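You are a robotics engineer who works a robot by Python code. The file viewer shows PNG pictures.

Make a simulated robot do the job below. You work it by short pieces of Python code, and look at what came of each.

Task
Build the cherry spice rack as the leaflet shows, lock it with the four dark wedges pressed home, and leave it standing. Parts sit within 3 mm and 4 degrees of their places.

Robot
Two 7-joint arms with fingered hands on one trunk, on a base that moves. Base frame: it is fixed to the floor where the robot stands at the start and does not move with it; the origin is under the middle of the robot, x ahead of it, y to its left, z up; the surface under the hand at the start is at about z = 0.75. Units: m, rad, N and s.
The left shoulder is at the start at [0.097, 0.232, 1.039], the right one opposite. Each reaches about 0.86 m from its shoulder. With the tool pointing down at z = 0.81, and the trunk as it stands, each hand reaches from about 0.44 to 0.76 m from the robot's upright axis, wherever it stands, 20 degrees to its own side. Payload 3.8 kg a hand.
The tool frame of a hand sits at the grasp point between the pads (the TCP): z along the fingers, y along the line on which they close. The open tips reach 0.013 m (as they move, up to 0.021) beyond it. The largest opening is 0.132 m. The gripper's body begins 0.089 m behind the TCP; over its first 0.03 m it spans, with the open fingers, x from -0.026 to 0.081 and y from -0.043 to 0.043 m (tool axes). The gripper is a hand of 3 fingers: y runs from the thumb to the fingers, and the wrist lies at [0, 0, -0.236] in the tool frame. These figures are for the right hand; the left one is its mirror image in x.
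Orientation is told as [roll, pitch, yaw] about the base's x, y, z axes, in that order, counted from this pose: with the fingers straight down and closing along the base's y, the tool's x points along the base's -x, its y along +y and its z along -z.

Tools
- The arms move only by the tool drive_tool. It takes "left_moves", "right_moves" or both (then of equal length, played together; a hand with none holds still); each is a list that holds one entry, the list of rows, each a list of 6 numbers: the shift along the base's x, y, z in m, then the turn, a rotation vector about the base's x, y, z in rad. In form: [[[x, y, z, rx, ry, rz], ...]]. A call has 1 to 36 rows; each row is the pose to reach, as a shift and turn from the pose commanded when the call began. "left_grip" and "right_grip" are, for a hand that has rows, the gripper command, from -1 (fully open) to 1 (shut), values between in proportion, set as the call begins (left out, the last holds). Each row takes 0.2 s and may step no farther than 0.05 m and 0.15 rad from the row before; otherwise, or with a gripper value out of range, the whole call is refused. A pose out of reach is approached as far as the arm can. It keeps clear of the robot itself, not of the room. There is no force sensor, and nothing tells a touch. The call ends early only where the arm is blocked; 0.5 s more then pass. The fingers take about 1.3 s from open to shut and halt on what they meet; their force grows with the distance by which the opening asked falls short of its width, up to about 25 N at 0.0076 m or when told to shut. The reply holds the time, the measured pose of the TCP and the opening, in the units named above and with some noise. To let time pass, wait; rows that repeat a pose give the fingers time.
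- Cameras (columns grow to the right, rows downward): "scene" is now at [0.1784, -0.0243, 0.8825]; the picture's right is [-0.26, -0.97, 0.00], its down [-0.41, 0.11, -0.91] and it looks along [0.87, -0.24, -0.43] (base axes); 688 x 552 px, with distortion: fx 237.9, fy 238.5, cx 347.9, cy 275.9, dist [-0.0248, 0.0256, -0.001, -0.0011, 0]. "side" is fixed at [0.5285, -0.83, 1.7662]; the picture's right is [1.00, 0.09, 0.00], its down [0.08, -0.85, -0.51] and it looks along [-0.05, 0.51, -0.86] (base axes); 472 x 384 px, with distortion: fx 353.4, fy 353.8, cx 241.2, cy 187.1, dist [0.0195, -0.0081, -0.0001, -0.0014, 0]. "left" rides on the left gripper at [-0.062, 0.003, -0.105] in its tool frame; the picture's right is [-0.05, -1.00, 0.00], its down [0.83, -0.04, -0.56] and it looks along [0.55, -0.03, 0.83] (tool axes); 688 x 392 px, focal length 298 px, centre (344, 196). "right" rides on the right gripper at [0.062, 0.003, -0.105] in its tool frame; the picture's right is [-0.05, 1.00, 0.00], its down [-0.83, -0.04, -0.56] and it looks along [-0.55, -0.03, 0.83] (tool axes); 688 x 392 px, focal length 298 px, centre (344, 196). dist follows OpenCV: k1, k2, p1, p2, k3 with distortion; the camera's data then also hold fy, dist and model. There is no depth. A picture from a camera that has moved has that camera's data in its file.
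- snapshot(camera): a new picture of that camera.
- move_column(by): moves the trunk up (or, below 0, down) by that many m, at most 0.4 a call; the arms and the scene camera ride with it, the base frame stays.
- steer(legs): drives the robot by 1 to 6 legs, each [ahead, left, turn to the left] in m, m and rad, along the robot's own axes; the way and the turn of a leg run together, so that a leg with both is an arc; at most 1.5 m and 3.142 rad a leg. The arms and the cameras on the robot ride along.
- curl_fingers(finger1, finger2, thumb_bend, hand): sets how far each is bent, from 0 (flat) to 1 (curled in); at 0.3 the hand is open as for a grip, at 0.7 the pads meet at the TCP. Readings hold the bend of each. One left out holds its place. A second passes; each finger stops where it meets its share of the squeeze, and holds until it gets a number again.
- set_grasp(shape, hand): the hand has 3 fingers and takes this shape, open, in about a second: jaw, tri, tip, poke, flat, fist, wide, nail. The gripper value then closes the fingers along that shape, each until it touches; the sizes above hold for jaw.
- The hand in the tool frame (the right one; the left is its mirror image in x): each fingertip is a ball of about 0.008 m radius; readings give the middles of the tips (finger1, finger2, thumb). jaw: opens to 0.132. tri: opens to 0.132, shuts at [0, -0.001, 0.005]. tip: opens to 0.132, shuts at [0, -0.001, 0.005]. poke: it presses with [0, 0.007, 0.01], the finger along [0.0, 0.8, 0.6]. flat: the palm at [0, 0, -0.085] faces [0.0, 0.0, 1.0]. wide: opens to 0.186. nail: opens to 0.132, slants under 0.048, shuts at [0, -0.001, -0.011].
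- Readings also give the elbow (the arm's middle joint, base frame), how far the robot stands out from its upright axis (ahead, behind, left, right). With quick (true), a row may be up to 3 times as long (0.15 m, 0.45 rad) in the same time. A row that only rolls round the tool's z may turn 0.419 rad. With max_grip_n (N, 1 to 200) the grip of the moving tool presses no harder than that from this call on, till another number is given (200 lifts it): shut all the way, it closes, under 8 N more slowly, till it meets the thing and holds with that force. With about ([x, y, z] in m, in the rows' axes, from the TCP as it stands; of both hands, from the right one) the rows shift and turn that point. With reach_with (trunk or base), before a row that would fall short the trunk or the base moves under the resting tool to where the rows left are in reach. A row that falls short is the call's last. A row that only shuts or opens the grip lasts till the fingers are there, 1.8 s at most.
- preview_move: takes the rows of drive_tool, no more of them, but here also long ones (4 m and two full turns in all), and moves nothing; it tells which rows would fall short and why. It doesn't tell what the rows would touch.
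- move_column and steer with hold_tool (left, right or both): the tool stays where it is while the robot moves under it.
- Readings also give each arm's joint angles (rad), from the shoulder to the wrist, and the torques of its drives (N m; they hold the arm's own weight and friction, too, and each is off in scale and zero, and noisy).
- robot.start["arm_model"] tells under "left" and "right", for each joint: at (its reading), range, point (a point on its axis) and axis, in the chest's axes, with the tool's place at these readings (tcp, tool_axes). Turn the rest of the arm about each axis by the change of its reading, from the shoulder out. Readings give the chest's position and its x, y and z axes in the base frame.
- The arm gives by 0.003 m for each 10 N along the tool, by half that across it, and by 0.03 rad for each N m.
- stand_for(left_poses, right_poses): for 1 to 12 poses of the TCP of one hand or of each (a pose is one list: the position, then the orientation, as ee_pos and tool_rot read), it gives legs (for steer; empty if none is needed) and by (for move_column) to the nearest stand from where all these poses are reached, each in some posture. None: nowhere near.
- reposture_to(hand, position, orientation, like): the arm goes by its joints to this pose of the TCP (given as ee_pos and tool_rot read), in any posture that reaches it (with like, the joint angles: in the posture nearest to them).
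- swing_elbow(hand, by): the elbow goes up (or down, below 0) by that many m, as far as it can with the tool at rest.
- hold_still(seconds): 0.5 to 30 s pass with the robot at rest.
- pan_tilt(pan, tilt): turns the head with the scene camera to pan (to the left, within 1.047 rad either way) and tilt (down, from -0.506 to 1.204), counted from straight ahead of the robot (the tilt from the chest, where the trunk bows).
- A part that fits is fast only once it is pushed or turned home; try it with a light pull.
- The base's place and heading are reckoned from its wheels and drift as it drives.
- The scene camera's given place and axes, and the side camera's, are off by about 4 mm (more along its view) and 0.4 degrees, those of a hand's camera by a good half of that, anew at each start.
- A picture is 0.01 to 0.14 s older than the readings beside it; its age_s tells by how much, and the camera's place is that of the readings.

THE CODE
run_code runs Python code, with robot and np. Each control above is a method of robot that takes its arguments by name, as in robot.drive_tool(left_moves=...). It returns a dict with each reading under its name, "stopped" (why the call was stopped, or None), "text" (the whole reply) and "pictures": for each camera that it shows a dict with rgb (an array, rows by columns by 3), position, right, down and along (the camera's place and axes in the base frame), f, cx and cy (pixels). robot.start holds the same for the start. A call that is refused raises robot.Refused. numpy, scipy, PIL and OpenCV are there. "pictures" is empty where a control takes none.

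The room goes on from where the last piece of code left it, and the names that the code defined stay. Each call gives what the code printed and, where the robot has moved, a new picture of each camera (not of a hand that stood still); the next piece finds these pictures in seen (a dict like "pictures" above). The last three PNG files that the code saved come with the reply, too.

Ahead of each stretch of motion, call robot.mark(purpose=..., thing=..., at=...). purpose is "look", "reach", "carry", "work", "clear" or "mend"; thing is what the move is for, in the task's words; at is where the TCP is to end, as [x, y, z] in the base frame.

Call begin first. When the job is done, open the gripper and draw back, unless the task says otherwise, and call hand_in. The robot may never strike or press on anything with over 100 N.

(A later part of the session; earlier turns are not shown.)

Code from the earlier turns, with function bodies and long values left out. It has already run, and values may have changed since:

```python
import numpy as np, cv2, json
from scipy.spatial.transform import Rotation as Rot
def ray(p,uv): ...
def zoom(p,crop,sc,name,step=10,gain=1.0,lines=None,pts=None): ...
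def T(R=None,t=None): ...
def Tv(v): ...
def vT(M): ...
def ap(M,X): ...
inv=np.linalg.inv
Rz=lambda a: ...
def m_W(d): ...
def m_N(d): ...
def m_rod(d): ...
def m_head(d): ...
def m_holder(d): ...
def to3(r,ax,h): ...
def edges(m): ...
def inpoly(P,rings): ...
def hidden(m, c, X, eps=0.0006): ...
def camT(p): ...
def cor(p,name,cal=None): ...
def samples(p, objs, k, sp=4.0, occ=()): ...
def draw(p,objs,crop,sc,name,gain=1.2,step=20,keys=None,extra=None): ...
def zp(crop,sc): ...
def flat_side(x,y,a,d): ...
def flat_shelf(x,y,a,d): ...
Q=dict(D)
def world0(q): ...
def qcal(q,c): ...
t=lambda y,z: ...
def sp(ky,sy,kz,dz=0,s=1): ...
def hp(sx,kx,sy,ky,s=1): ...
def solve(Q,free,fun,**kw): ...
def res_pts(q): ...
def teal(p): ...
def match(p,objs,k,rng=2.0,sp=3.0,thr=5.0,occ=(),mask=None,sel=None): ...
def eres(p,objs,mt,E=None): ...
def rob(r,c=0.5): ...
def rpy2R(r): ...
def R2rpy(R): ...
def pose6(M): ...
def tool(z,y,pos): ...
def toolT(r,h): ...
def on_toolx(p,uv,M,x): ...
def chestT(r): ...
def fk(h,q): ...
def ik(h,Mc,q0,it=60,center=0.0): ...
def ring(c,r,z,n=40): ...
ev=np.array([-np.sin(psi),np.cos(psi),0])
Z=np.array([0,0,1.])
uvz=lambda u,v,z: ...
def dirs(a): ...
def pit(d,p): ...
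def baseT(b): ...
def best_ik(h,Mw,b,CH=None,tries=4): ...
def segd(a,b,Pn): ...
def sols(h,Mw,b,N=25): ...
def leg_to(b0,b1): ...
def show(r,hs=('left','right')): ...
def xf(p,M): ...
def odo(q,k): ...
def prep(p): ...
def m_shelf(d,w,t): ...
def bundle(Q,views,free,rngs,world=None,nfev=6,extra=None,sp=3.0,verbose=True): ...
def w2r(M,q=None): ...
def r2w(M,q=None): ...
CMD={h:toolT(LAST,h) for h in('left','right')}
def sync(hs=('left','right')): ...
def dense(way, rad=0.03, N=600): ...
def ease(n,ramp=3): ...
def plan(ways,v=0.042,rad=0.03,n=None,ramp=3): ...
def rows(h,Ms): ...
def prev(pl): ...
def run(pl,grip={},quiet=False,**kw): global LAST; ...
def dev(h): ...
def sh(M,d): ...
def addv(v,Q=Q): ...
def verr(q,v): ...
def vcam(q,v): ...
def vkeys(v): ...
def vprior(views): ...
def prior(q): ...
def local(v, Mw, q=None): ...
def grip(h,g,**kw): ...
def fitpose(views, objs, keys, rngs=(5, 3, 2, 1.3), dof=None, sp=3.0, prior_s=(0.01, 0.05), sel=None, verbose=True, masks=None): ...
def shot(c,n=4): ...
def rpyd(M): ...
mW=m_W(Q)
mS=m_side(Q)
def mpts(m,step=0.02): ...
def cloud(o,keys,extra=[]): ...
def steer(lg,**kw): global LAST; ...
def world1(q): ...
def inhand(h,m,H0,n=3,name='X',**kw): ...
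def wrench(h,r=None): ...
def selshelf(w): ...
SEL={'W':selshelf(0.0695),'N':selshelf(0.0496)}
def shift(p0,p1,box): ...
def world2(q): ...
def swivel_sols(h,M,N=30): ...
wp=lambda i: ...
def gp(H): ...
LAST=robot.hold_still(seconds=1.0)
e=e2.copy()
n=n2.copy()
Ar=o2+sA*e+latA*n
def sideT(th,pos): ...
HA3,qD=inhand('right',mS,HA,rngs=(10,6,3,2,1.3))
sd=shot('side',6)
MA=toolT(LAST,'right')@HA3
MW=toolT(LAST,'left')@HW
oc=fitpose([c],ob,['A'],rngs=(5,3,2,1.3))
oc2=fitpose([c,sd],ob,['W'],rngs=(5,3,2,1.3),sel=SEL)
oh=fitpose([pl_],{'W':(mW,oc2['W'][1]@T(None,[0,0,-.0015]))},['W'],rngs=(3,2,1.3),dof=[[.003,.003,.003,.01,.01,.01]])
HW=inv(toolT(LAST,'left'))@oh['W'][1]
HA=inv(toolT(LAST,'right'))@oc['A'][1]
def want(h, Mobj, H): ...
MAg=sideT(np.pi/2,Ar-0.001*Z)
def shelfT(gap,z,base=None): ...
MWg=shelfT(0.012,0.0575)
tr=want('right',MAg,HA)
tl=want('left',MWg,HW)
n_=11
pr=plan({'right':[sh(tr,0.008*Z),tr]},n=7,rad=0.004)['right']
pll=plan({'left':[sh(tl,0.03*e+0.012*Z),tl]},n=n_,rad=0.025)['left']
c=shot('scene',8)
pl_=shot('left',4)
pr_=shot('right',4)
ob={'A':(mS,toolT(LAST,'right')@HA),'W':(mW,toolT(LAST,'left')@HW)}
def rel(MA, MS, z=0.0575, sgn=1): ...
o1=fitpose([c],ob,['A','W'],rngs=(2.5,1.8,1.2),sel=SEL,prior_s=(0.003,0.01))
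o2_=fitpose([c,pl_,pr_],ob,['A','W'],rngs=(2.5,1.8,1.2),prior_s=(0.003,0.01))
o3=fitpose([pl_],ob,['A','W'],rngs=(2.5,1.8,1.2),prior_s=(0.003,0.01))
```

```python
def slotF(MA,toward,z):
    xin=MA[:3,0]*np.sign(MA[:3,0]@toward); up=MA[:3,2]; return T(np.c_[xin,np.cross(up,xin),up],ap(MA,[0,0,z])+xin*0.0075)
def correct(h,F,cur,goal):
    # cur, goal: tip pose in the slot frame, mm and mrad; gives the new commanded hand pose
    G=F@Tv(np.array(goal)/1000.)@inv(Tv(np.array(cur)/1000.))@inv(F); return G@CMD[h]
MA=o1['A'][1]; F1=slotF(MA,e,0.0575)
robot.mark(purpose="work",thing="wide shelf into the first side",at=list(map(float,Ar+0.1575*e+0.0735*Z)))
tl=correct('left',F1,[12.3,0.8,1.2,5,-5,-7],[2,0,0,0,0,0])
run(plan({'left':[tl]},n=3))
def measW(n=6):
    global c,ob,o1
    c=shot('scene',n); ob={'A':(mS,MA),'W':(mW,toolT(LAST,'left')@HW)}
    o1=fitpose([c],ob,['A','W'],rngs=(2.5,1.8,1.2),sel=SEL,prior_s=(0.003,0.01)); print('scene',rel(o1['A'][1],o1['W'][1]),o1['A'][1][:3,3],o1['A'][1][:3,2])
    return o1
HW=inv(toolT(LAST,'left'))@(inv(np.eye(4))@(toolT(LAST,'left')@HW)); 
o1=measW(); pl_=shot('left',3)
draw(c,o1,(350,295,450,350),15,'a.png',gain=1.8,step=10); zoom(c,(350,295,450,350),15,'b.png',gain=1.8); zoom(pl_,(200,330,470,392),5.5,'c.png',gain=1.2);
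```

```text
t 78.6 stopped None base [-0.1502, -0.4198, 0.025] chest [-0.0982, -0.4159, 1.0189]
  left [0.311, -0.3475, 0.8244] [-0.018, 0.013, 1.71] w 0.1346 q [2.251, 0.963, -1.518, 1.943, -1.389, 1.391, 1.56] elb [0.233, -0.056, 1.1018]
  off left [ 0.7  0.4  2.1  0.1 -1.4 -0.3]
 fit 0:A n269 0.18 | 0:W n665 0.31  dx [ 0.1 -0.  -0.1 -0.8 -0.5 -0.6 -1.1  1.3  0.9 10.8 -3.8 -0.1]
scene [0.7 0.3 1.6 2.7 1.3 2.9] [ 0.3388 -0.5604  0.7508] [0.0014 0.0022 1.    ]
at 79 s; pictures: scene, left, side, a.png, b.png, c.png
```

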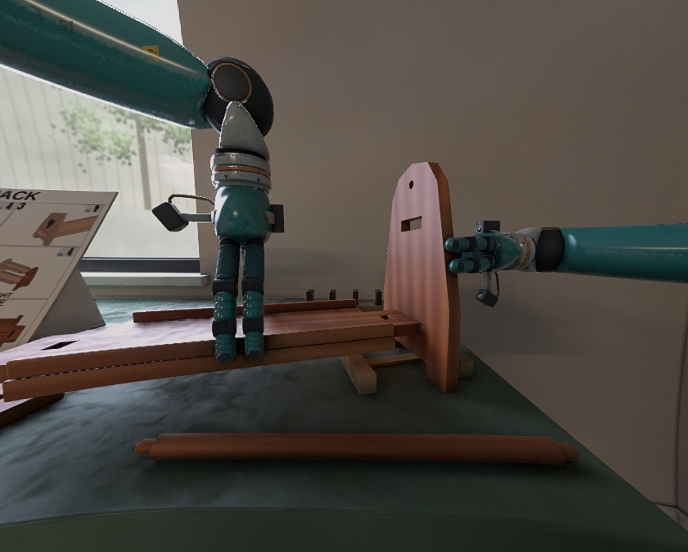

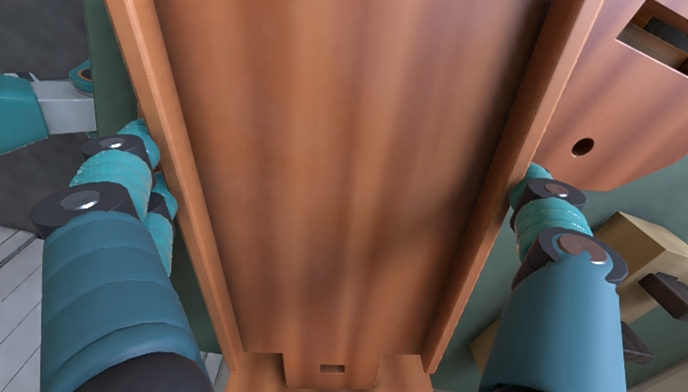

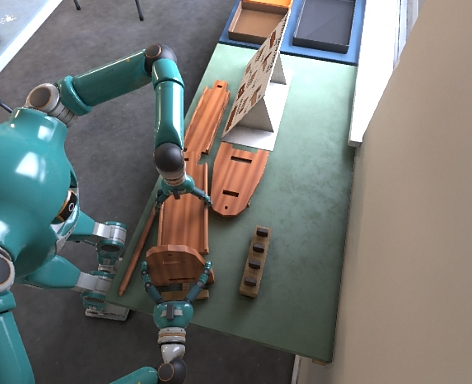

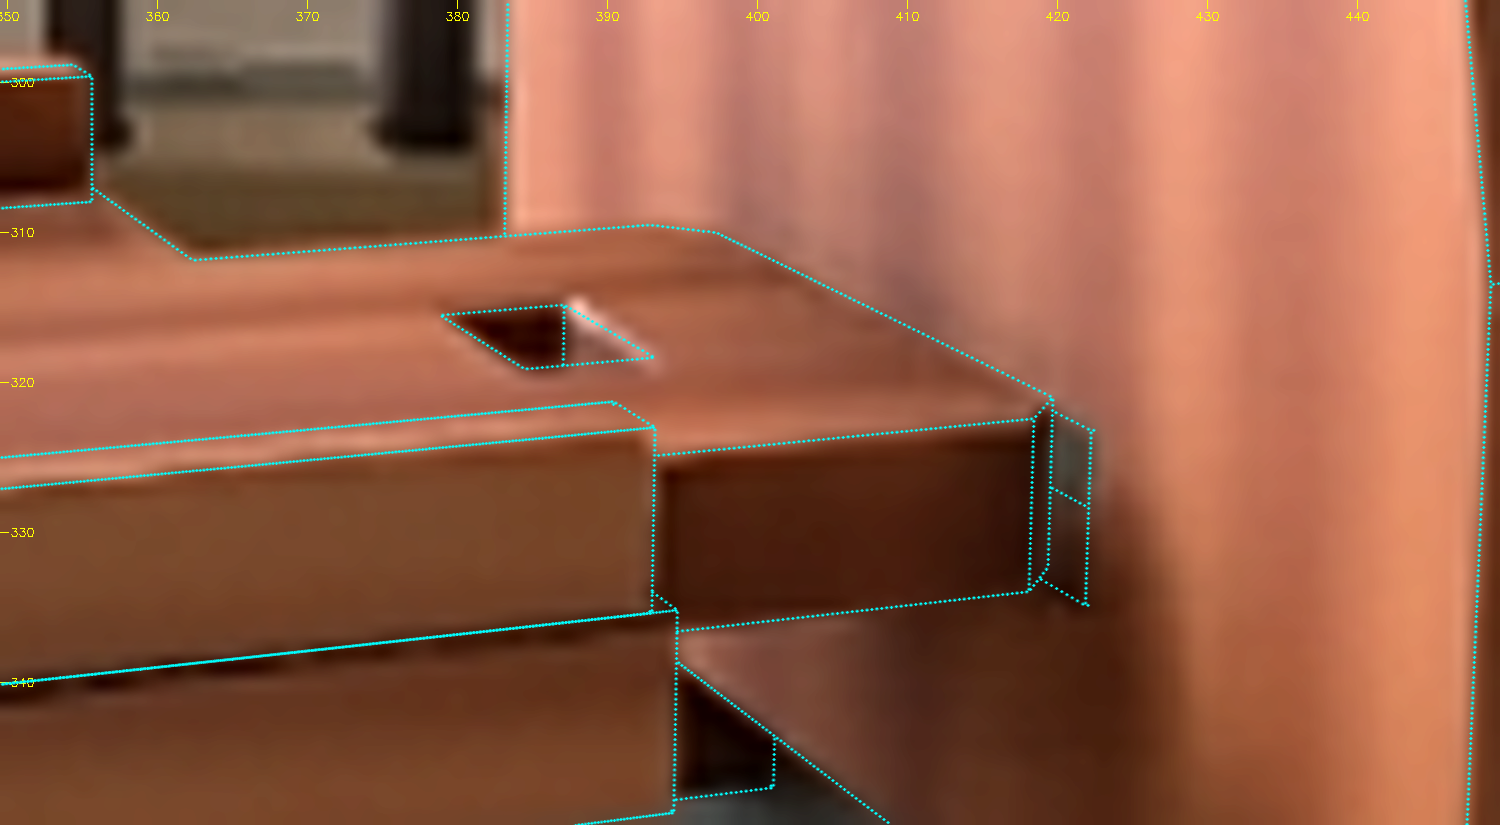

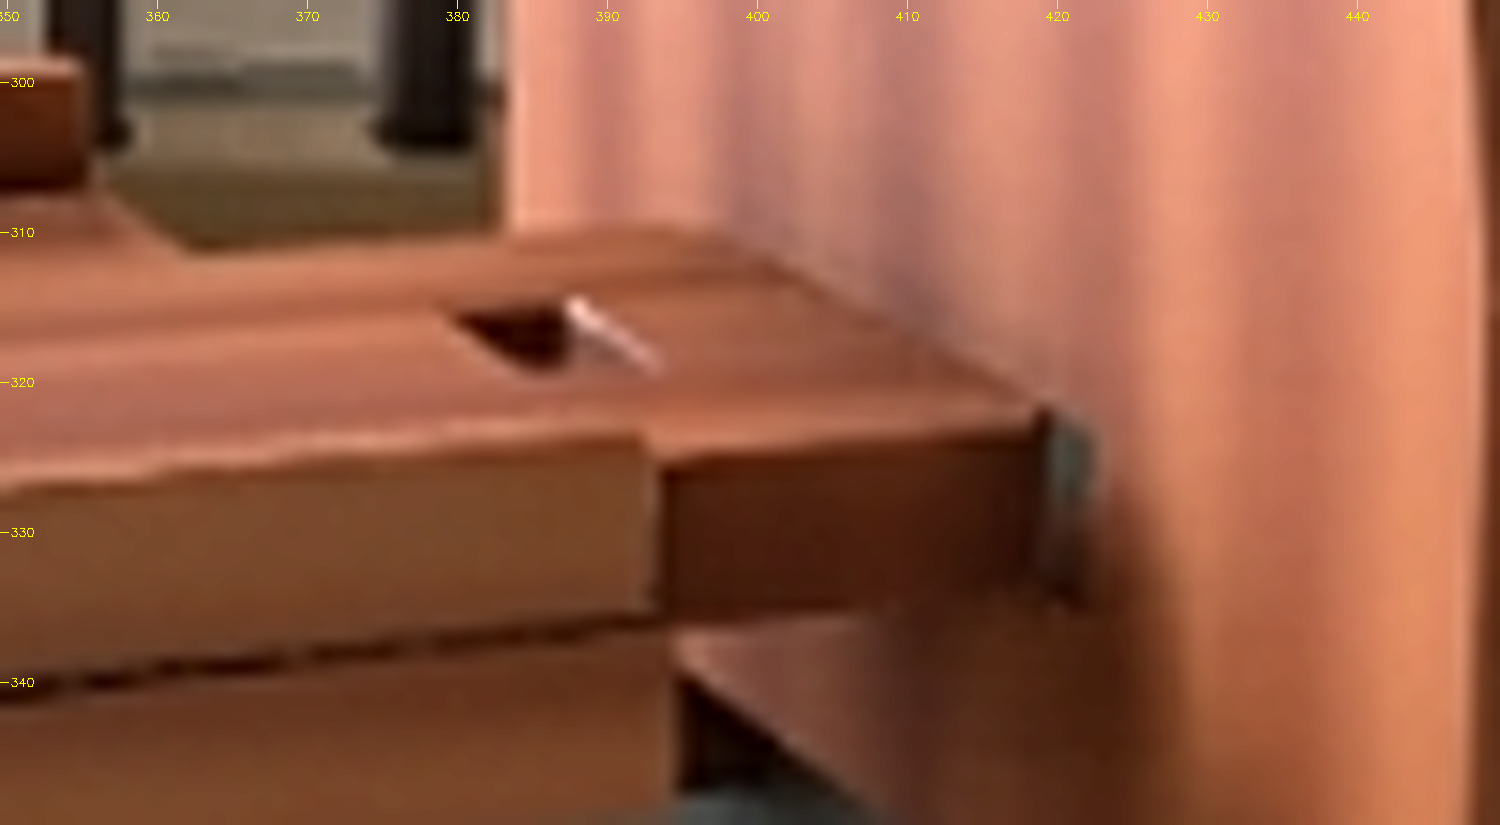

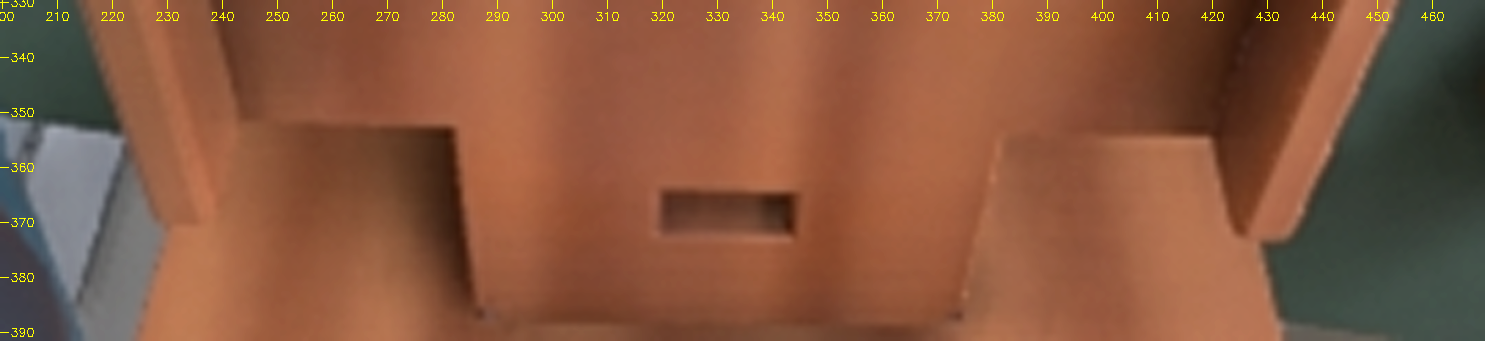

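```python
HW=inv(toolT(LAST,'left'))@o1['W'][1]; MA=o1['A'][1]; F1=slotF(MA,e,0.0575)
run(plan({'left':[sh(CMD['left'],-0.0014*Z)]},n=1))
o1=measW(); zoom(c,(370,300,450,345),18,'b.png',gain=1.8);
```

```text
t 79.0 stopped None base [-0.1502, -0.4198, 0.025] chest [-0.0982, -0.4159, 1.0189]
  left [0.3113, -0.3487, 0.8225] [-0.018, 0.013, 1.71] w 0.1346 q [2.25, 0.963, -1.52, 1.941, -1.391, 1.391, 1.559] elb [0.2348, -0.0594, 1.1036]
  off left [ 1.  -0.8  1.6  0.1 -1.4 -0.3]
 fit 0:A n277 0.18 | 0:W n660 0.30  dx [ 0.1 -0.1  0.  -0.2  0.3 -0.2  0.4 -0.7  0.6  1.8 -0.3  4.7]
scene [-0.  -1.5  0.3  4.2  1.3  7.8] [ 0.3387 -0.5605  0.7508] [0.0017 0.0019 1.    ]
at 79 s; pictures: scene, side, b.png
```

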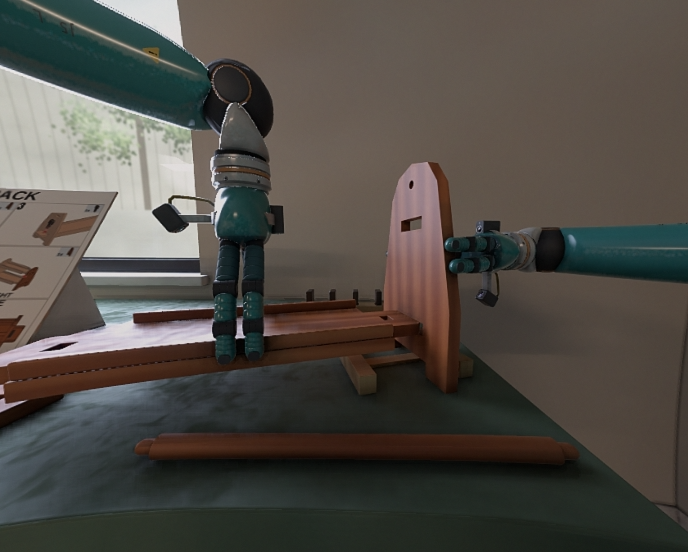

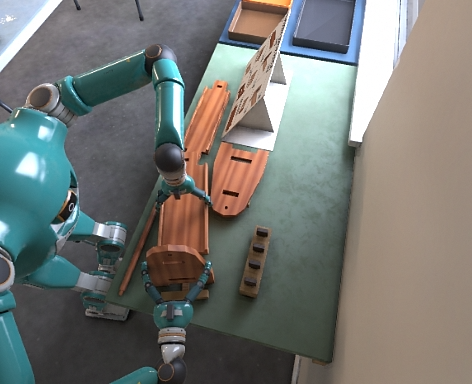

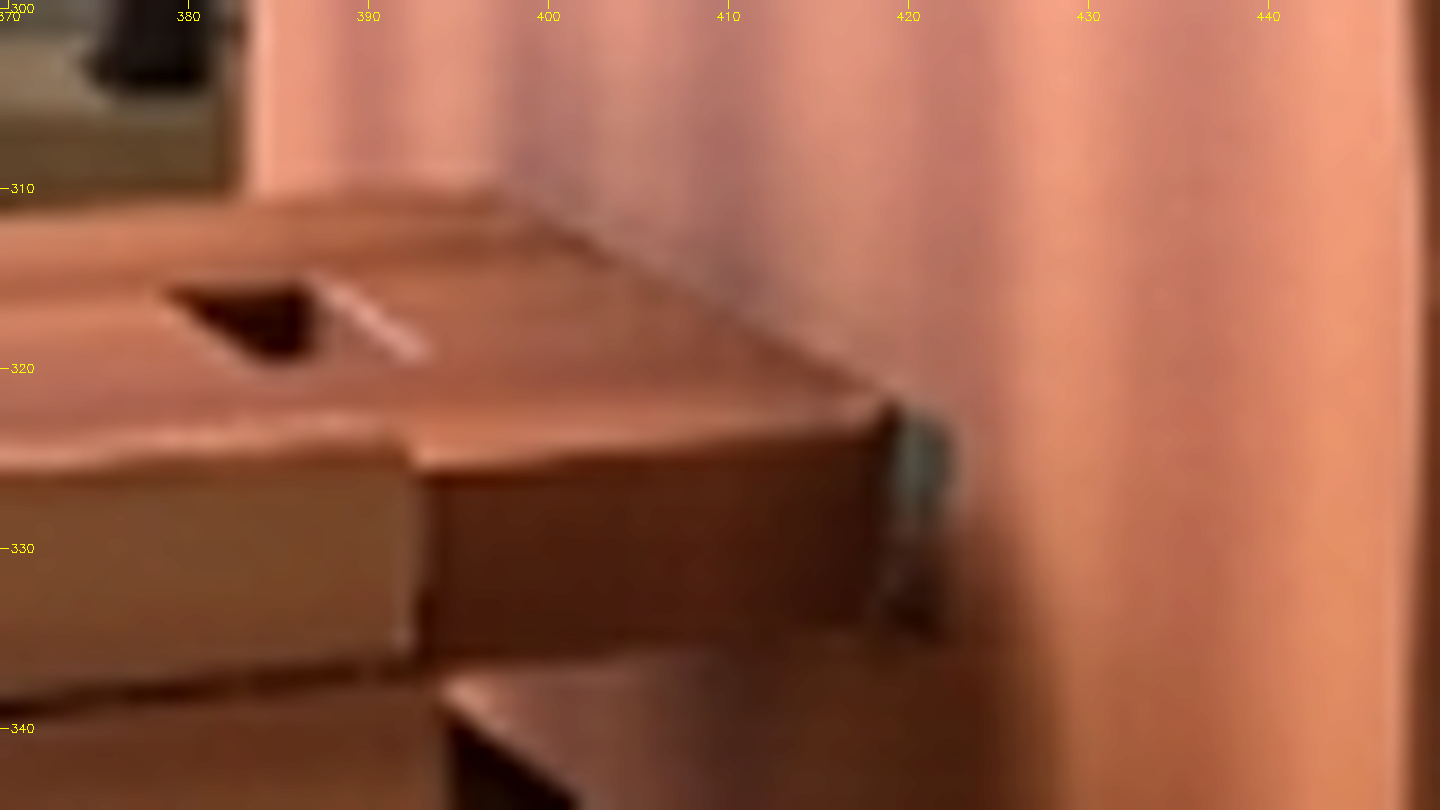

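```python
c0=CMD['left']; run({'left':[sh(c0,-0.0005*Z-0.0005*e),sh(c0,-0.0005*Z-0.003*e),sh(c0,-0.0005*Z-0.007*e)]}); print(LAST['left_joint torques'],dev('right'))
o1=measW(); zoom(c,(370,300,470,400),12,'b.png',gain=1.8);
```

```text
t 80.1 stopped None base [-0.1502, -0.4198, 0.025] chest [-0.0983, -0.4158, 1.0189]
  left [0.313, -0.3537, 0.8209] [-0.016, 0.015, 1.708] w 0.1346 q [2.25, 0.942, -1.518, 1.927, -1.393, 1.389, 1.564] elb [0.2339, -0.0626, 1.1004]
  off left [ 1.7  1.2  0.5 -2.2  0.3 -2.4]
[16.18, 3.0, 7.7, -1.84, -0.13, -0.06, 0.11] [-0.7  0.6  1.2 -3.7  1.3 -3.1]
 fit 0:A n271 0.18 | 0:W n645 0.29  dx [ 0.3  0.1  0.  -0.8 -0.2 -1.3  0.3  0.4  0.3  1.   2.4  6.2]
scene [-5.1 -1.1 -0.8  4.9  5.6  8.4] [ 0.3389 -0.5607  0.7508] [0.0021 0.0024 1.    ]
at 80 s; pictures: scene, left, side, b.png
```

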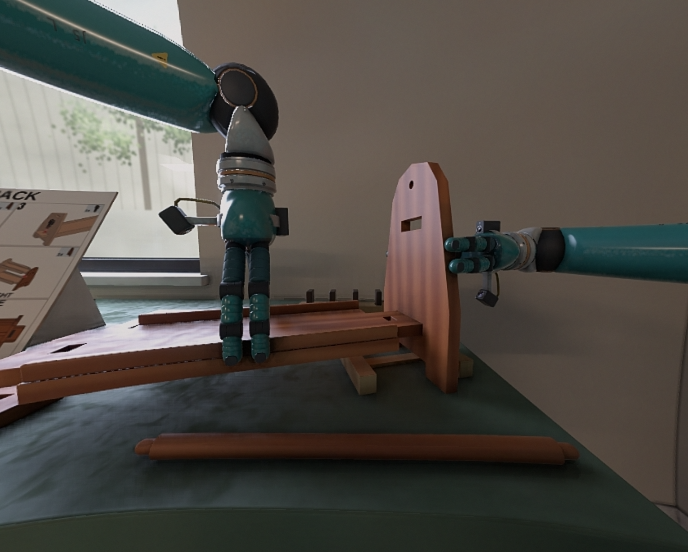

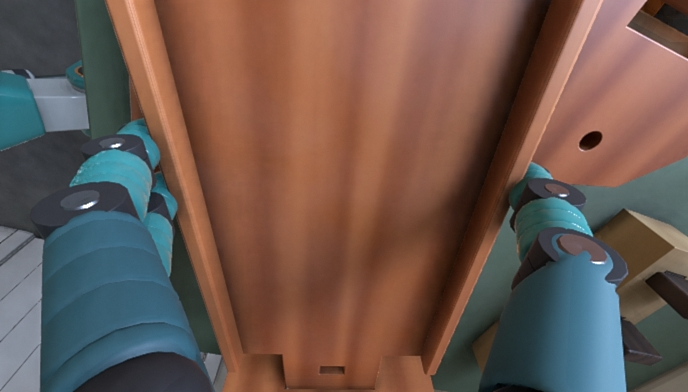

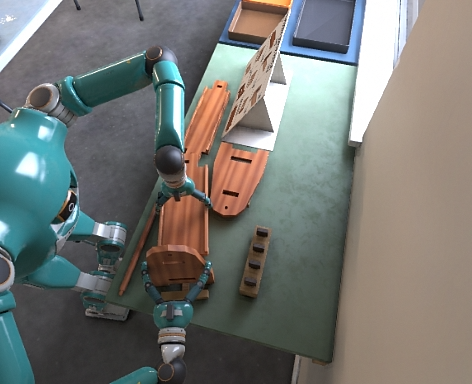

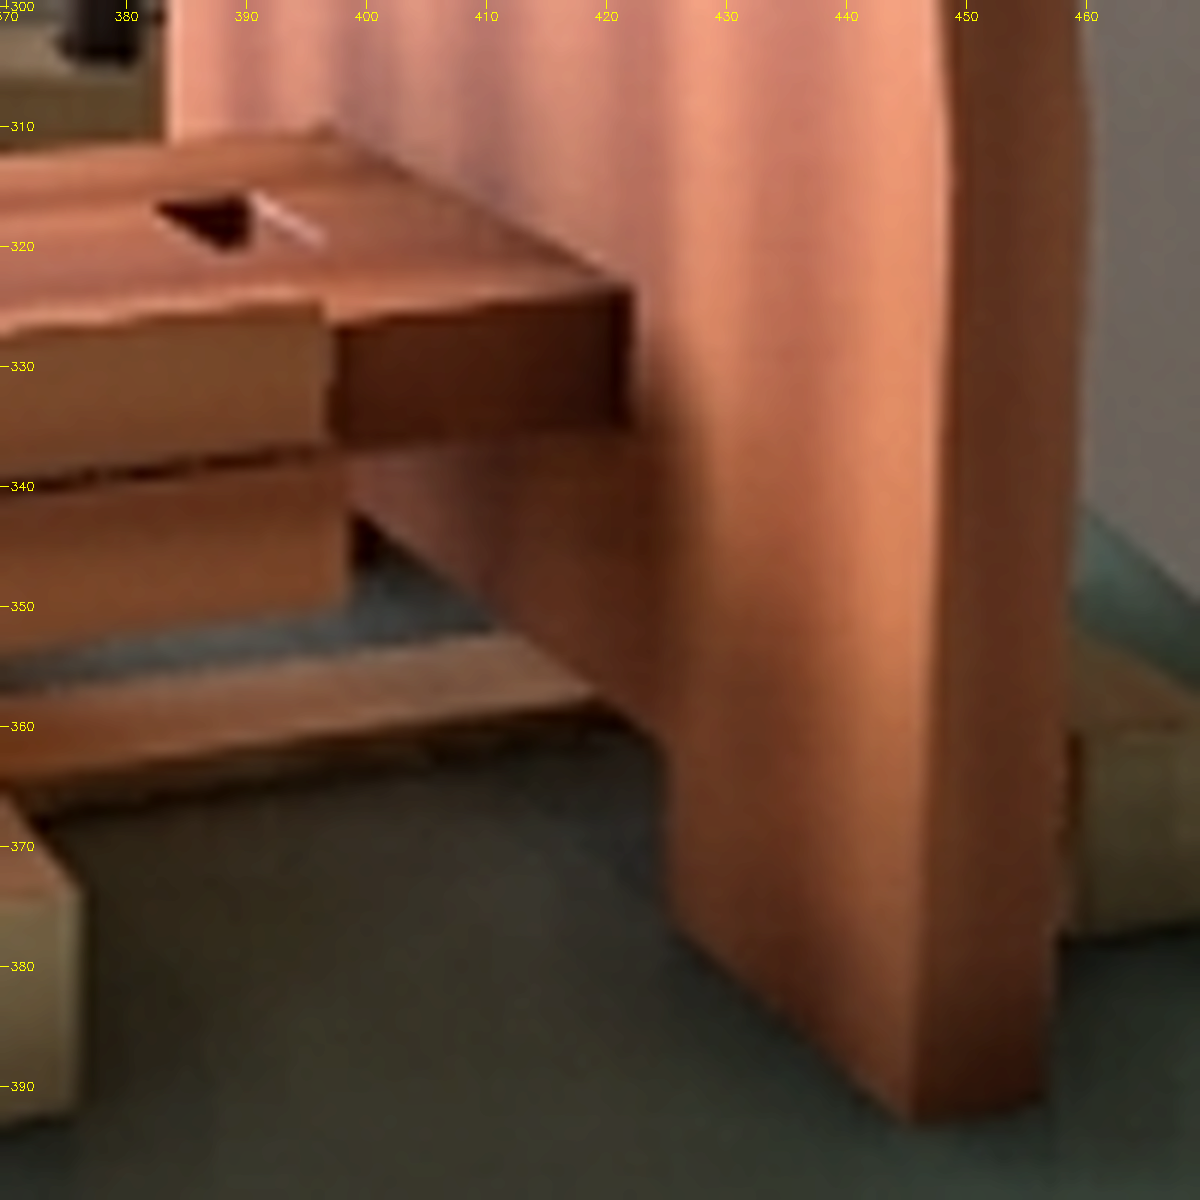

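```python
c0=CMD['left']; run(plan({'left':[sh(c0,-0.025*e+0.0005*Z-0.0005*n)]},n=4)); print(LAST['left_joint torques'],dev('right'))
o1=measW()
```

```text
t 81.4 stopped None base [-0.1502, -0.4198, 0.025] chest [-0.0982, -0.4159, 1.0189]
  left [0.3144, -0.3802, 0.8229] [-0.016, 0.013, 1.709] w 0.1347 q [2.258, 0.862, -1.511, 1.868, -1.389, 1.398, 1.588] elb [0.2432, -0.0891, 1.1028]
  off left [ 0.3 -0.5  2.  -0.2  0.5 -1.4]
[17.18, 3.2, 8.1, -1.86, 0.02, -0.01, -0.14] [-0.8  0.6  1.2 -4.6  0.9 -1.1]
 fit 0:A n259 0.18 | 0:W n605 0.29  dx [ 0.  -0.1  0.  -0.3 -0.4  0.2  0.1 -0.7 -0.8  0.6  1.9  3.5]
scene [-32.1   0.2  -0.5   5.    2.8   5.1] [ 0.3387 -0.5604  0.7508] [0.0016 0.0026 1.    ]
at 81 s; pictures: scene, left, side
```

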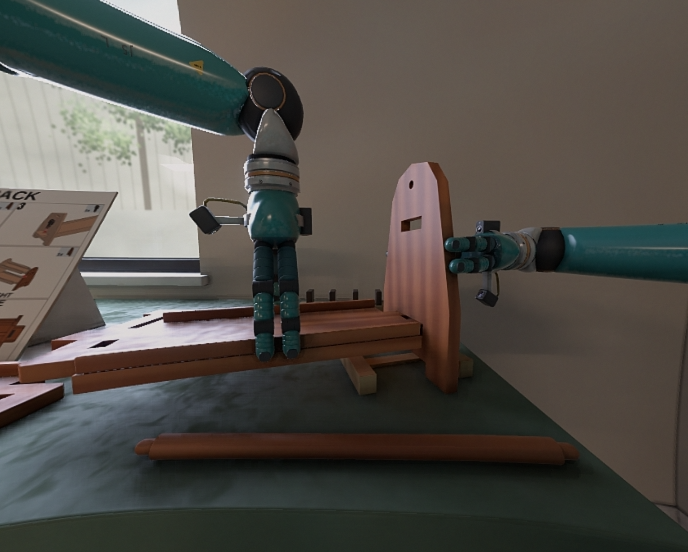

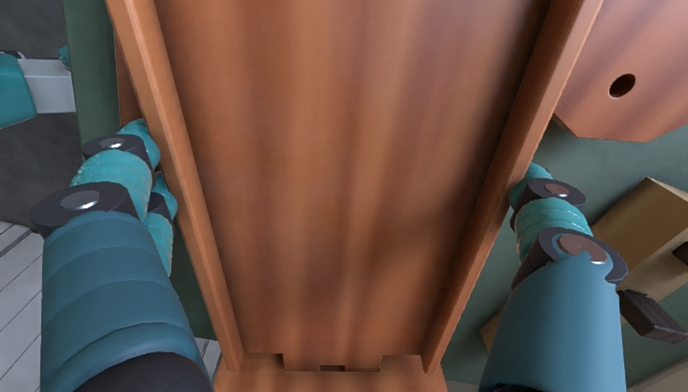

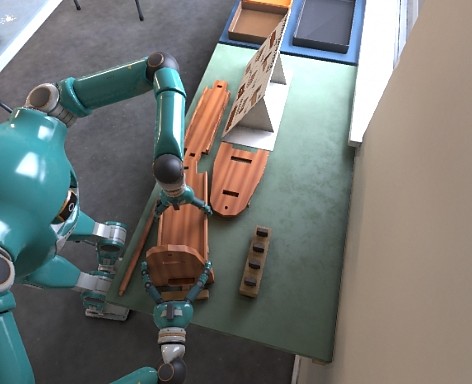

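```python
c0=CMD['left']; run(plan({'left':[sh(c0,-0.0255*e)]},n=5)); print(LAST['left_joint torques'],dev('right'),LAST['right_joint torques'])
o1=measW(); pl_=shot('left',3); zoom(pl_,(200,320,470,392),5.5,'c.png',gain=1.2); draw(c,o1,(360,280,520,400),9,'a.png',gain=1.8);
```

```text
t 82.8 stopped None base [-0.1502, -0.4197, 0.025] chest [-0.0983, -0.4157, 1.0189]
  left [0.3175, -0.4038, 0.8226] [-0.018, 0.013, 1.711] w 0.135 q [2.265, 0.791, -1.506, 1.805, -1.388, 1.405, 1.597] elb [0.2494, -0.1093, 1.0978]
  off left [-0.   1.2  1.7  0.1 -1.4  0.7]
[16.55, 1.77, 8.6, -1.77, 0.01, -1.08, -0.03] [-0.9  0.2  1.2 -4.7  0.9 -0.1] [8.92, 11.24, 4.34, 2.66, 0.2, 0.2, -0.16]
 fit 0:A n238 0.19 | 0:W n533 0.28  dx [ 0.5 -0.2  0.2 -0.7 -0.3  1.9  0.1 -0.7 -0.1  4.   0.1  1.2]
scene [-55.4   0.4  -0.6   6.    1.2   3.1] [ 0.3387 -0.561   0.7509] [0.002  0.0025 1.    ]
at 83 s; pictures: scene, left, side, c.png, a.png
```

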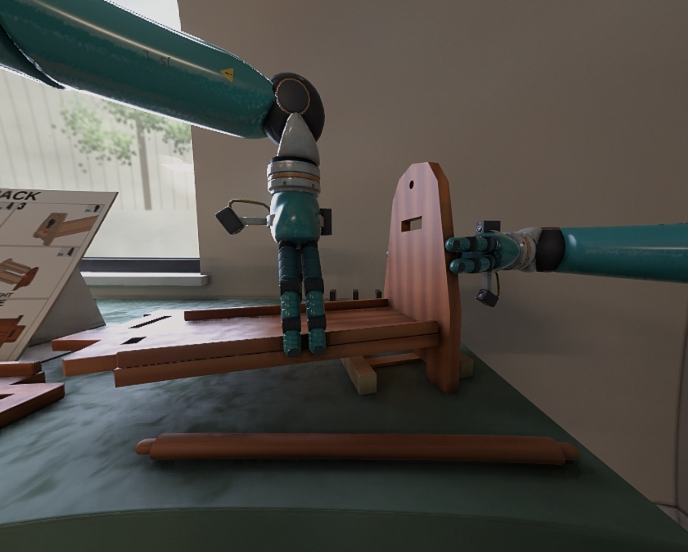

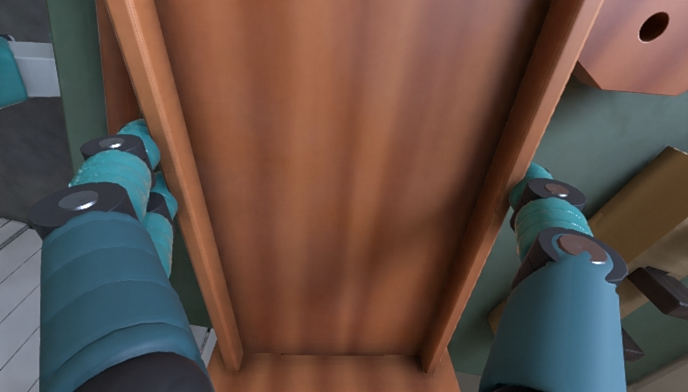

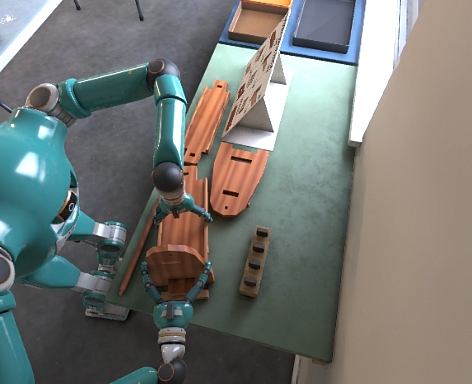

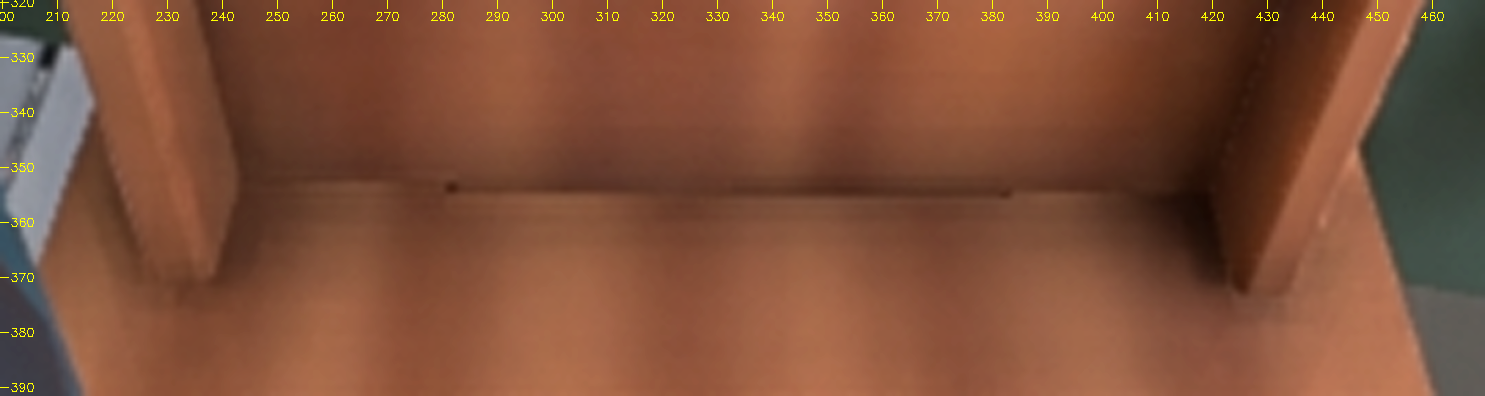

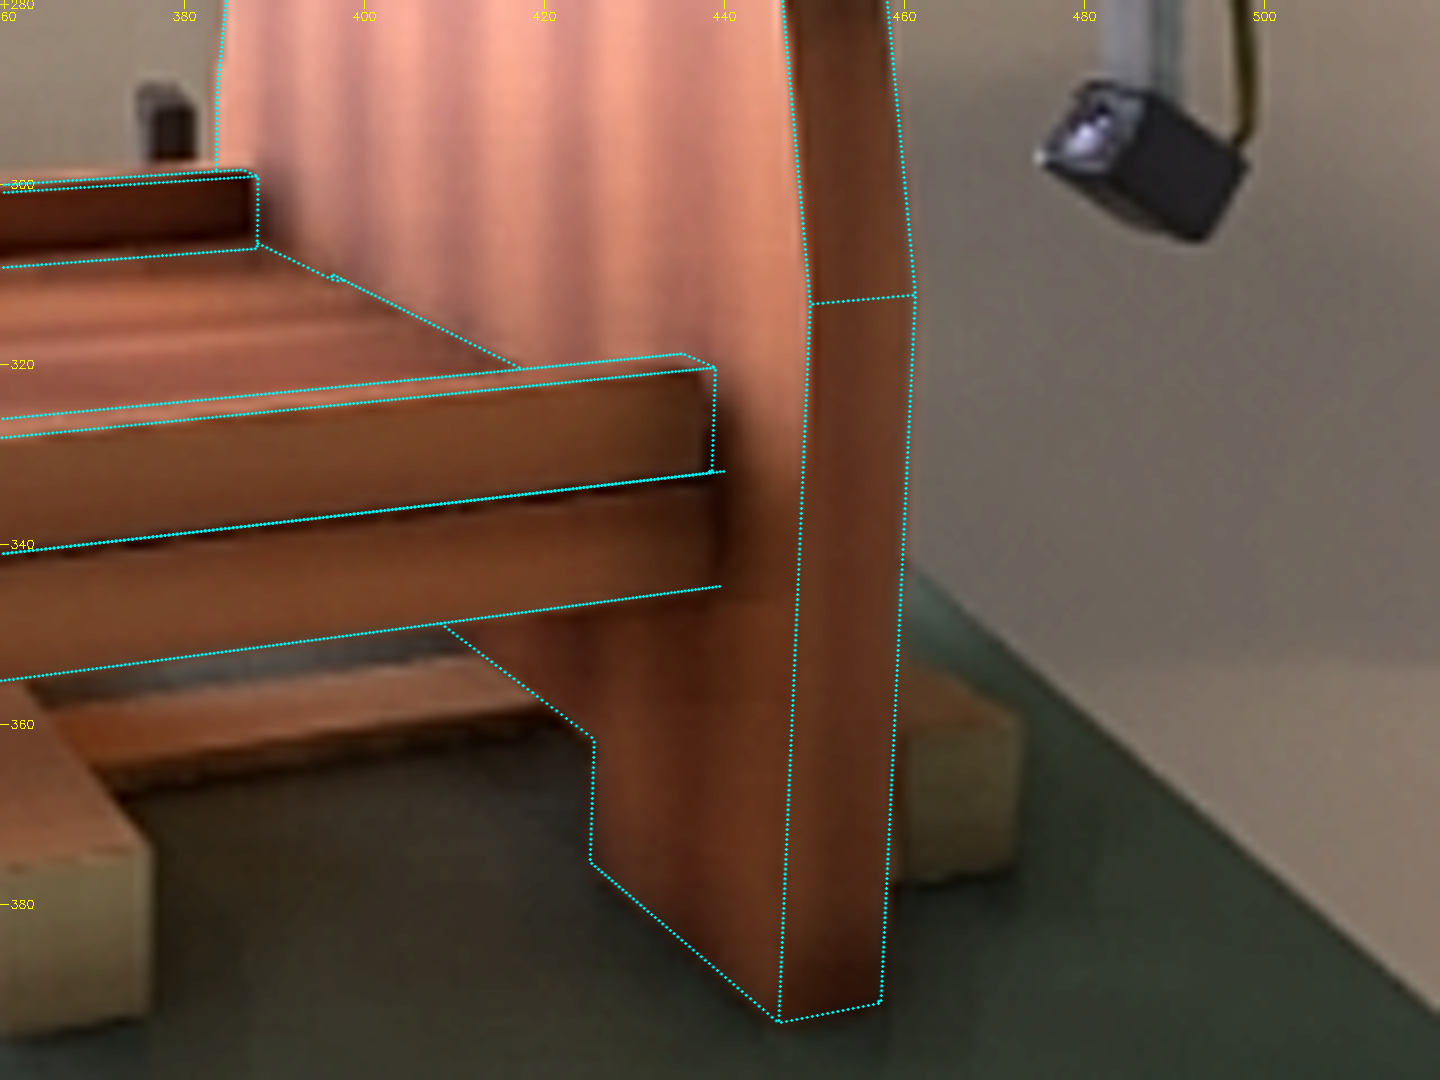

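```python
MA=o1['A'][1]; MW=o1['W'][1]; HW=inv(toolT(LAST,'left'))@MW
TR=toolT(LAST,'right')
def on_tooly(p,uv,M,y):
    o=ap(inv(M),p['position']); v=ray(p,uv)@M[:3,:3]; t=(y-o[1])/v[:,1]; return o+v*t[:,None]
print(on_tooly(c,[(493,306),(498,298),(486,289),(480,289)],TR,0.013)); 
print(on_tooly(c,[(499,221),(481,222)],TR,0.015))
W0=world2(Q); Hr=w2r(W0['H'][1]); eH=Hr[:3,0]; nH=np.cross(eH,Z); wpos=[w2r(W0['w%d'%i][1])[:3,3] for i in range(4)]; print(wpos)
P14=np.radians(15)
def wgrip(h,Mw,p=P14,hgt=0.0212,back=0.0012,tipz=0.011):
    # Mw: wedge frame (x = the way the hand points, z up, origin under the head); camera below the hand
    d=Mw[:3,0]; up=Mw[:3,2]; z_=np.cos(p)*d-np.sin(p)*up; y_=np.cross(up,d)*(1 if h=='right' else -1)
    return tool(z_,y_,Mw[:3,3]+hgt*up-back*d-tipz*z_)
Mw3=T(np.c_[eH,np.cross(Z,eH),Z],wpos[3]); g3=wgrip('right',Mw3); print(g3)
camb=np.array([[.085,0,-.112],[.072,0,-.122],[.065,0,-.09]]); print('camera over table',ap(g3,camb)[:,2]-Q['zt'],ap(g3,camb)@ev)
back=sh(CMD['right'],-0.055*e); pre3=sh(g3,-0.05*g3[:3,2]+0.004*Z)
r_=robot.preview_move(right_moves=rows('right',[back,pre3,g3])); print(r_['text'])
```

```text
[[ 0.0811  0.013  -0.1208]
 [ 0.0696  0.013  -0.1297]
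 [ 0.0541  0.013  -0.1065]
 [ 0.0533  0.013  -0.0955]]
[[-0.044   0.015  -0.1233]
 [-0.0425  0.015  -0.0914]]
[array([ 0.5504, -0.4106,  0.7928]), array([ 0.5424, -0.4599,  0.7928]), array([ 0.5344, -0.5093,  0.7928]), array([ 0.5263, -0.5586,  0.7928])]
[[-0.0416 -0.987   0.1554  0.5244]
 [-0.2554  0.1609  0.9533 -0.5703]
 [-0.9659 -0.     -0.2588  0.8168]
 [ 0.      0.      0.      1.    ]]
camera over table [0.0129 0.0281 0.0266] [-0.6078 -0.6141 -0.5814]
every row is in reach
right fingertips at the last pose, as now bent (base frame): [[0.445, -0.559, 0.805], [0.451, -0.552, 0.827], [0.604, -0.583, 0.817]]
at 83 s; pictures: scene, side
```

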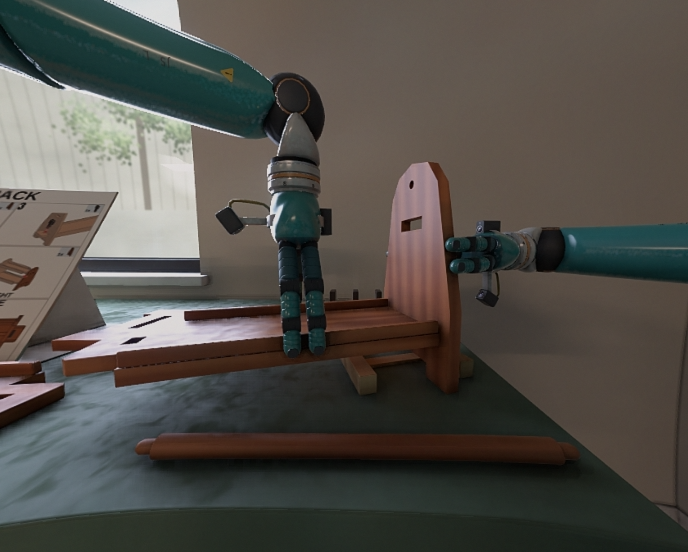

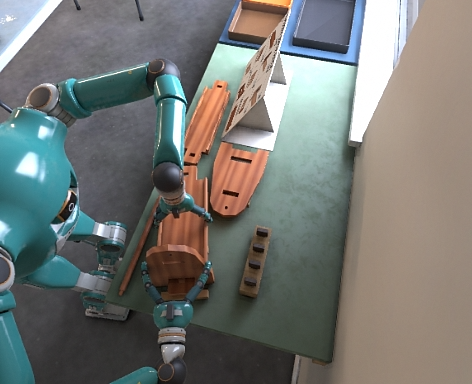

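```python
def gw(op): return float(np.clip(1-2*op/0.186,-1,1))
robot.mark(purpose="clear",thing="first side",at=list(map(float,back[:3,3])))
cl=sh(CMD['left'],0.001*e); cr=CMD['right'].copy()
run({'right':[cr,cr,sh(cr,-0.006*e),sh(cr,-0.022*e),sh(cr,-0.04*e)],'left':[cl]*5},grip={'right':gw(0.168)})
robot.mark(purpose="reach",thing="first wedge",at=list(map(float,g3[:3,3])))
pre3=sh(g3,-0.04*g3[:3,2]+0.002*Z)
run(plan({'right':[sh(CMD['right'],-0.025*e+0.03*n-0.005*Z),pre3]},rad=0.03),grip={'right':gw(0.05)}); print(LAST['right_fingertips'])
R12=shot('right',6); c=shot('scene',4)
mH=m_holder(Q); mh=m_head(Q)
ob={'H':(mH,Hr),'w3':(mh,w2r(W0['w3'][1])),'w2':(mh,w2r(W0['w2'][1]))}
draw(R12,ob,(170,0,520,260),4.2,'a.png',gain=1.6)
o1=fitpose([c],{'A':(mS,MA),'W':(mW,MW)},['A','W'],rngs=(3,1.8,1.2),sel=SEL,prior_s=(0.003,0.02)); print(rel(o1['A'][1],o1['W'][1]),o1['A'][1][:3,2])
```

```text
t 84.3 stopped None base [-0.1502, -0.4198, 0.025] chest [-0.0982, -0.4159, 1.0188]
  right [0.3416, -0.6032, 0.9014] [-0.246, -1.538, 1.953] w 0.1697 q [0.932, 1.26, -0.339, 1.578, -0.356, 1.311, 0.035] elb [0.0902, -0.923, 0.9066]
  left [0.317, -0.4044, 0.8222] [-0.015, 0.015, 1.709] w 0.135 q [2.264, 0.789, -1.506, 1.803, -1.388, 1.403, 1.597] elb [0.2494, -0.1093, 1.0978]
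  off right [-1.1  1.   0.3 -4.1 -4.  -2. ]
  off left [-0.4 -0.4  1.3 -2.3  1.2 -1.4]
t 86.4 stopped None base [-0.1502, -0.4198, 0.025] chest [-0.0983, -0.416, 1.0189]
  right [0.5179, -0.6082, 0.8284] [-0.018, -1.309, 1.427] w 0.0548 q [1.346, 1.033, -0.583, 0.984, -0.684, 1.267, 0.063] elb [0.1811, -0.8535, 0.9086]
  off right [-0.3  0.2 -0.8 -0.7 -4.6  0.4]
[[0.0117, 0.0339, 0.0048], [-0.0121, 0.0342, 0.0052], [-0.0001, -0.0383, 0.0051]]
 fit 0:A n248 0.18 | 0:W n548 0.30  dx [ 0.8  0.2 -0.   2.  16.1  0.4 -1.1 -0.3 -0.9  2.4  5.5  0.4]
[-54.7   0.    0.5  10.5  22.8   3. ] [ 0.0023 -0.0137  0.9999]
at 86 s; pictures: scene, right, side, a.png
```

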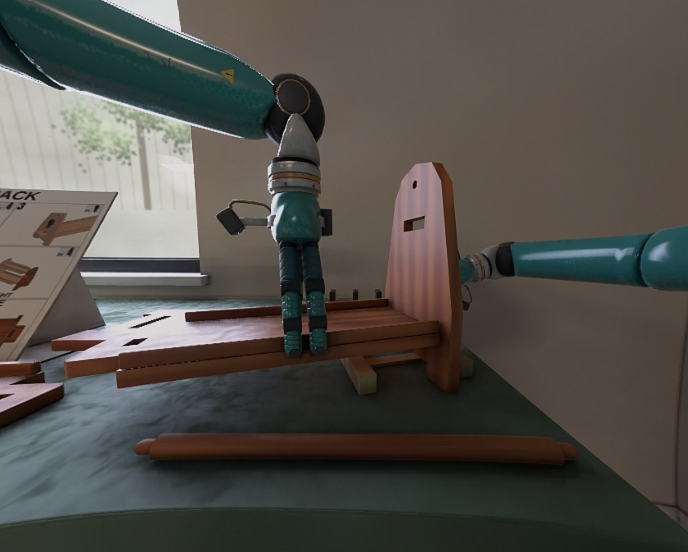

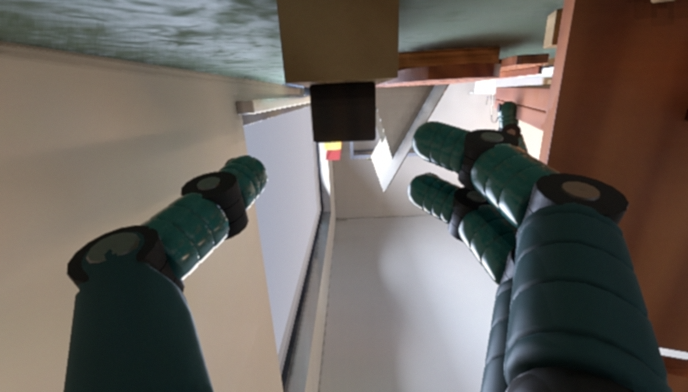

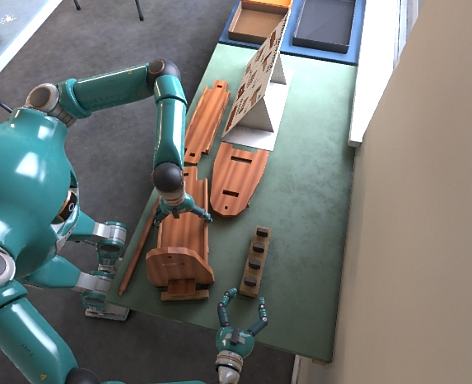

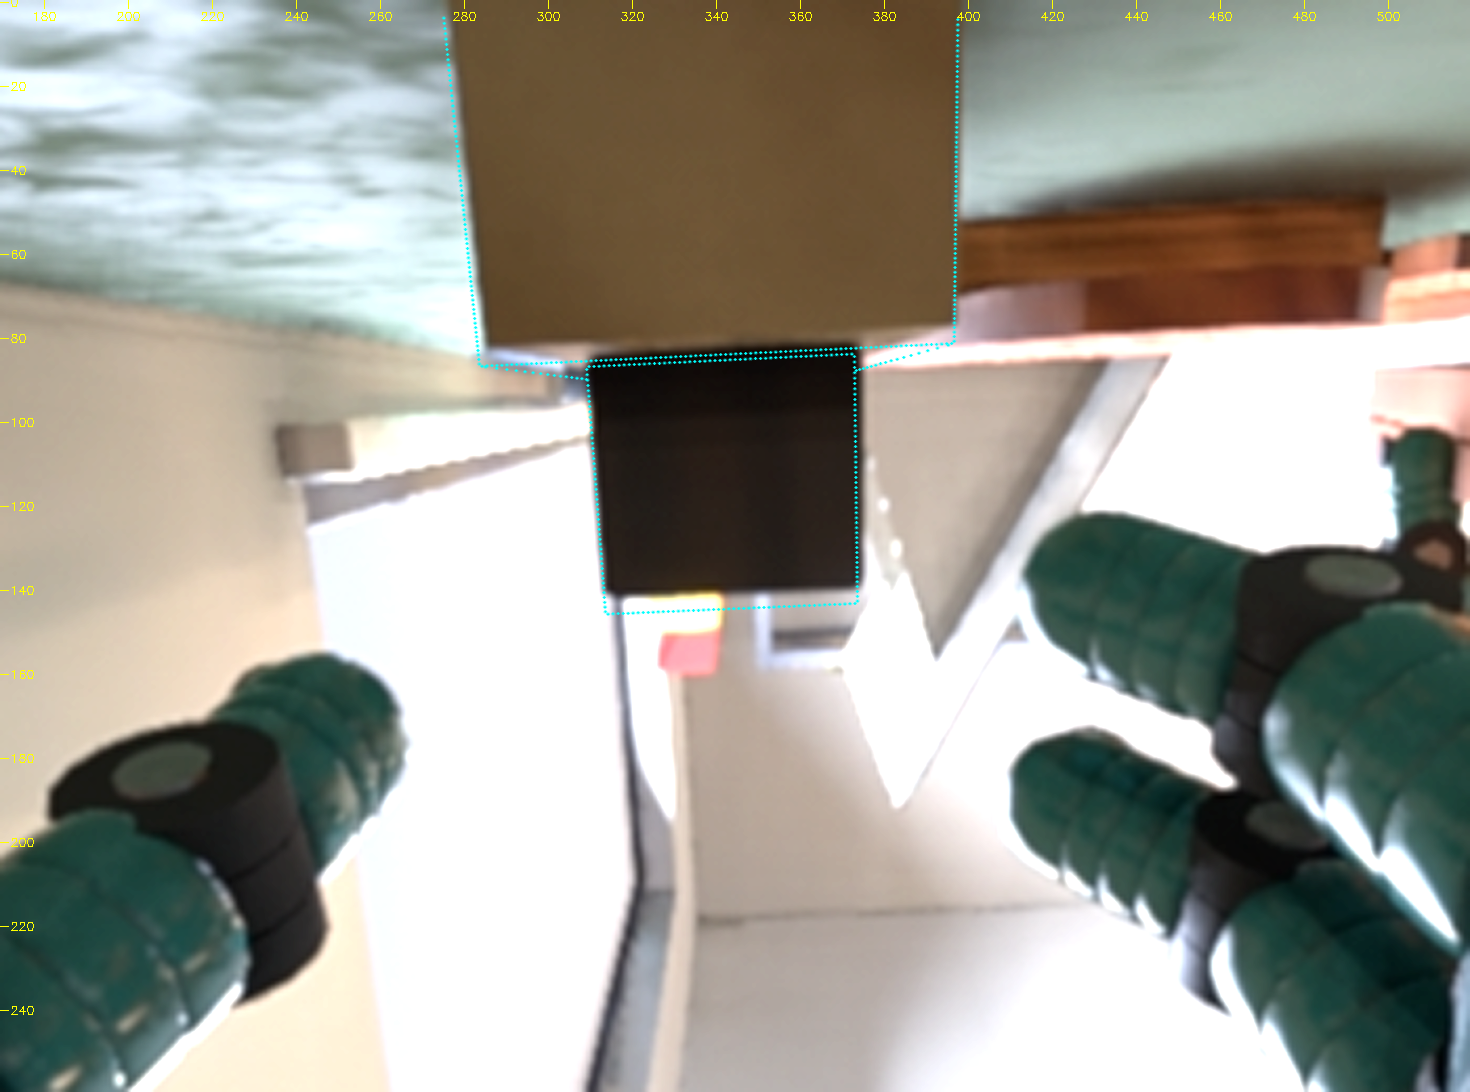

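```python
MA=o1['A'][1]; MW=o1['W'][1]
def balls(p,h,r=0.008):
    M=toolT(LAST,h); out=[]
    for tp in LAST[h+'_fingertips']:
        X=ap(M,tp); v=X-p['position']; d=np.linalg.norm(v); v/=d; a_=np.cross(v,[0.3,0.2,1]);a_/=np.linalg.norm(a_);b_=np.cross(v,a_); t_=np.linspace(0,2*np.pi,40)
        out.append((X+r*(np.cos(t_)[:,None]*a_+np.sin(t_)[:,None]*b_),(255,0,255)))
    return out
ob2=fitpose([R12],{'H':ob['H'],'w3':ob['w3']},[('H','w3')],rngs=(6,4,2,1.3),dof=[[.005,.005,.005,.006,.004,.006]])
print((inv(ob['w3'][1])@ob2['w3'][1])[:3,3])
ob3=fitpose([R12],ob2,['w3'],rngs=(2,1.3),dof=[[.001,.001,.001,.02,.005,.005]])
zoom(R12,(200,60,500,230),5,'a.png',gain=1.8,lines=balls(R12,'right')); draw(R12,ob3,(260,40,420,160),8,'b.png',gain=2.5);
```

```text
fit 0:H n85 0.20 | 0:w3 n73 0.71  dx [ 0.6  0.5 -1.7 -0.6  0.1 -0. ]
[ 0.0006  0.0005 -0.0017]
 fit 0:w3 n62 0.40  dx [ 0.2  0.3  0.2 -1.3  0.2 -0. ]
at 86 s; pictures: a.png, b.png
```

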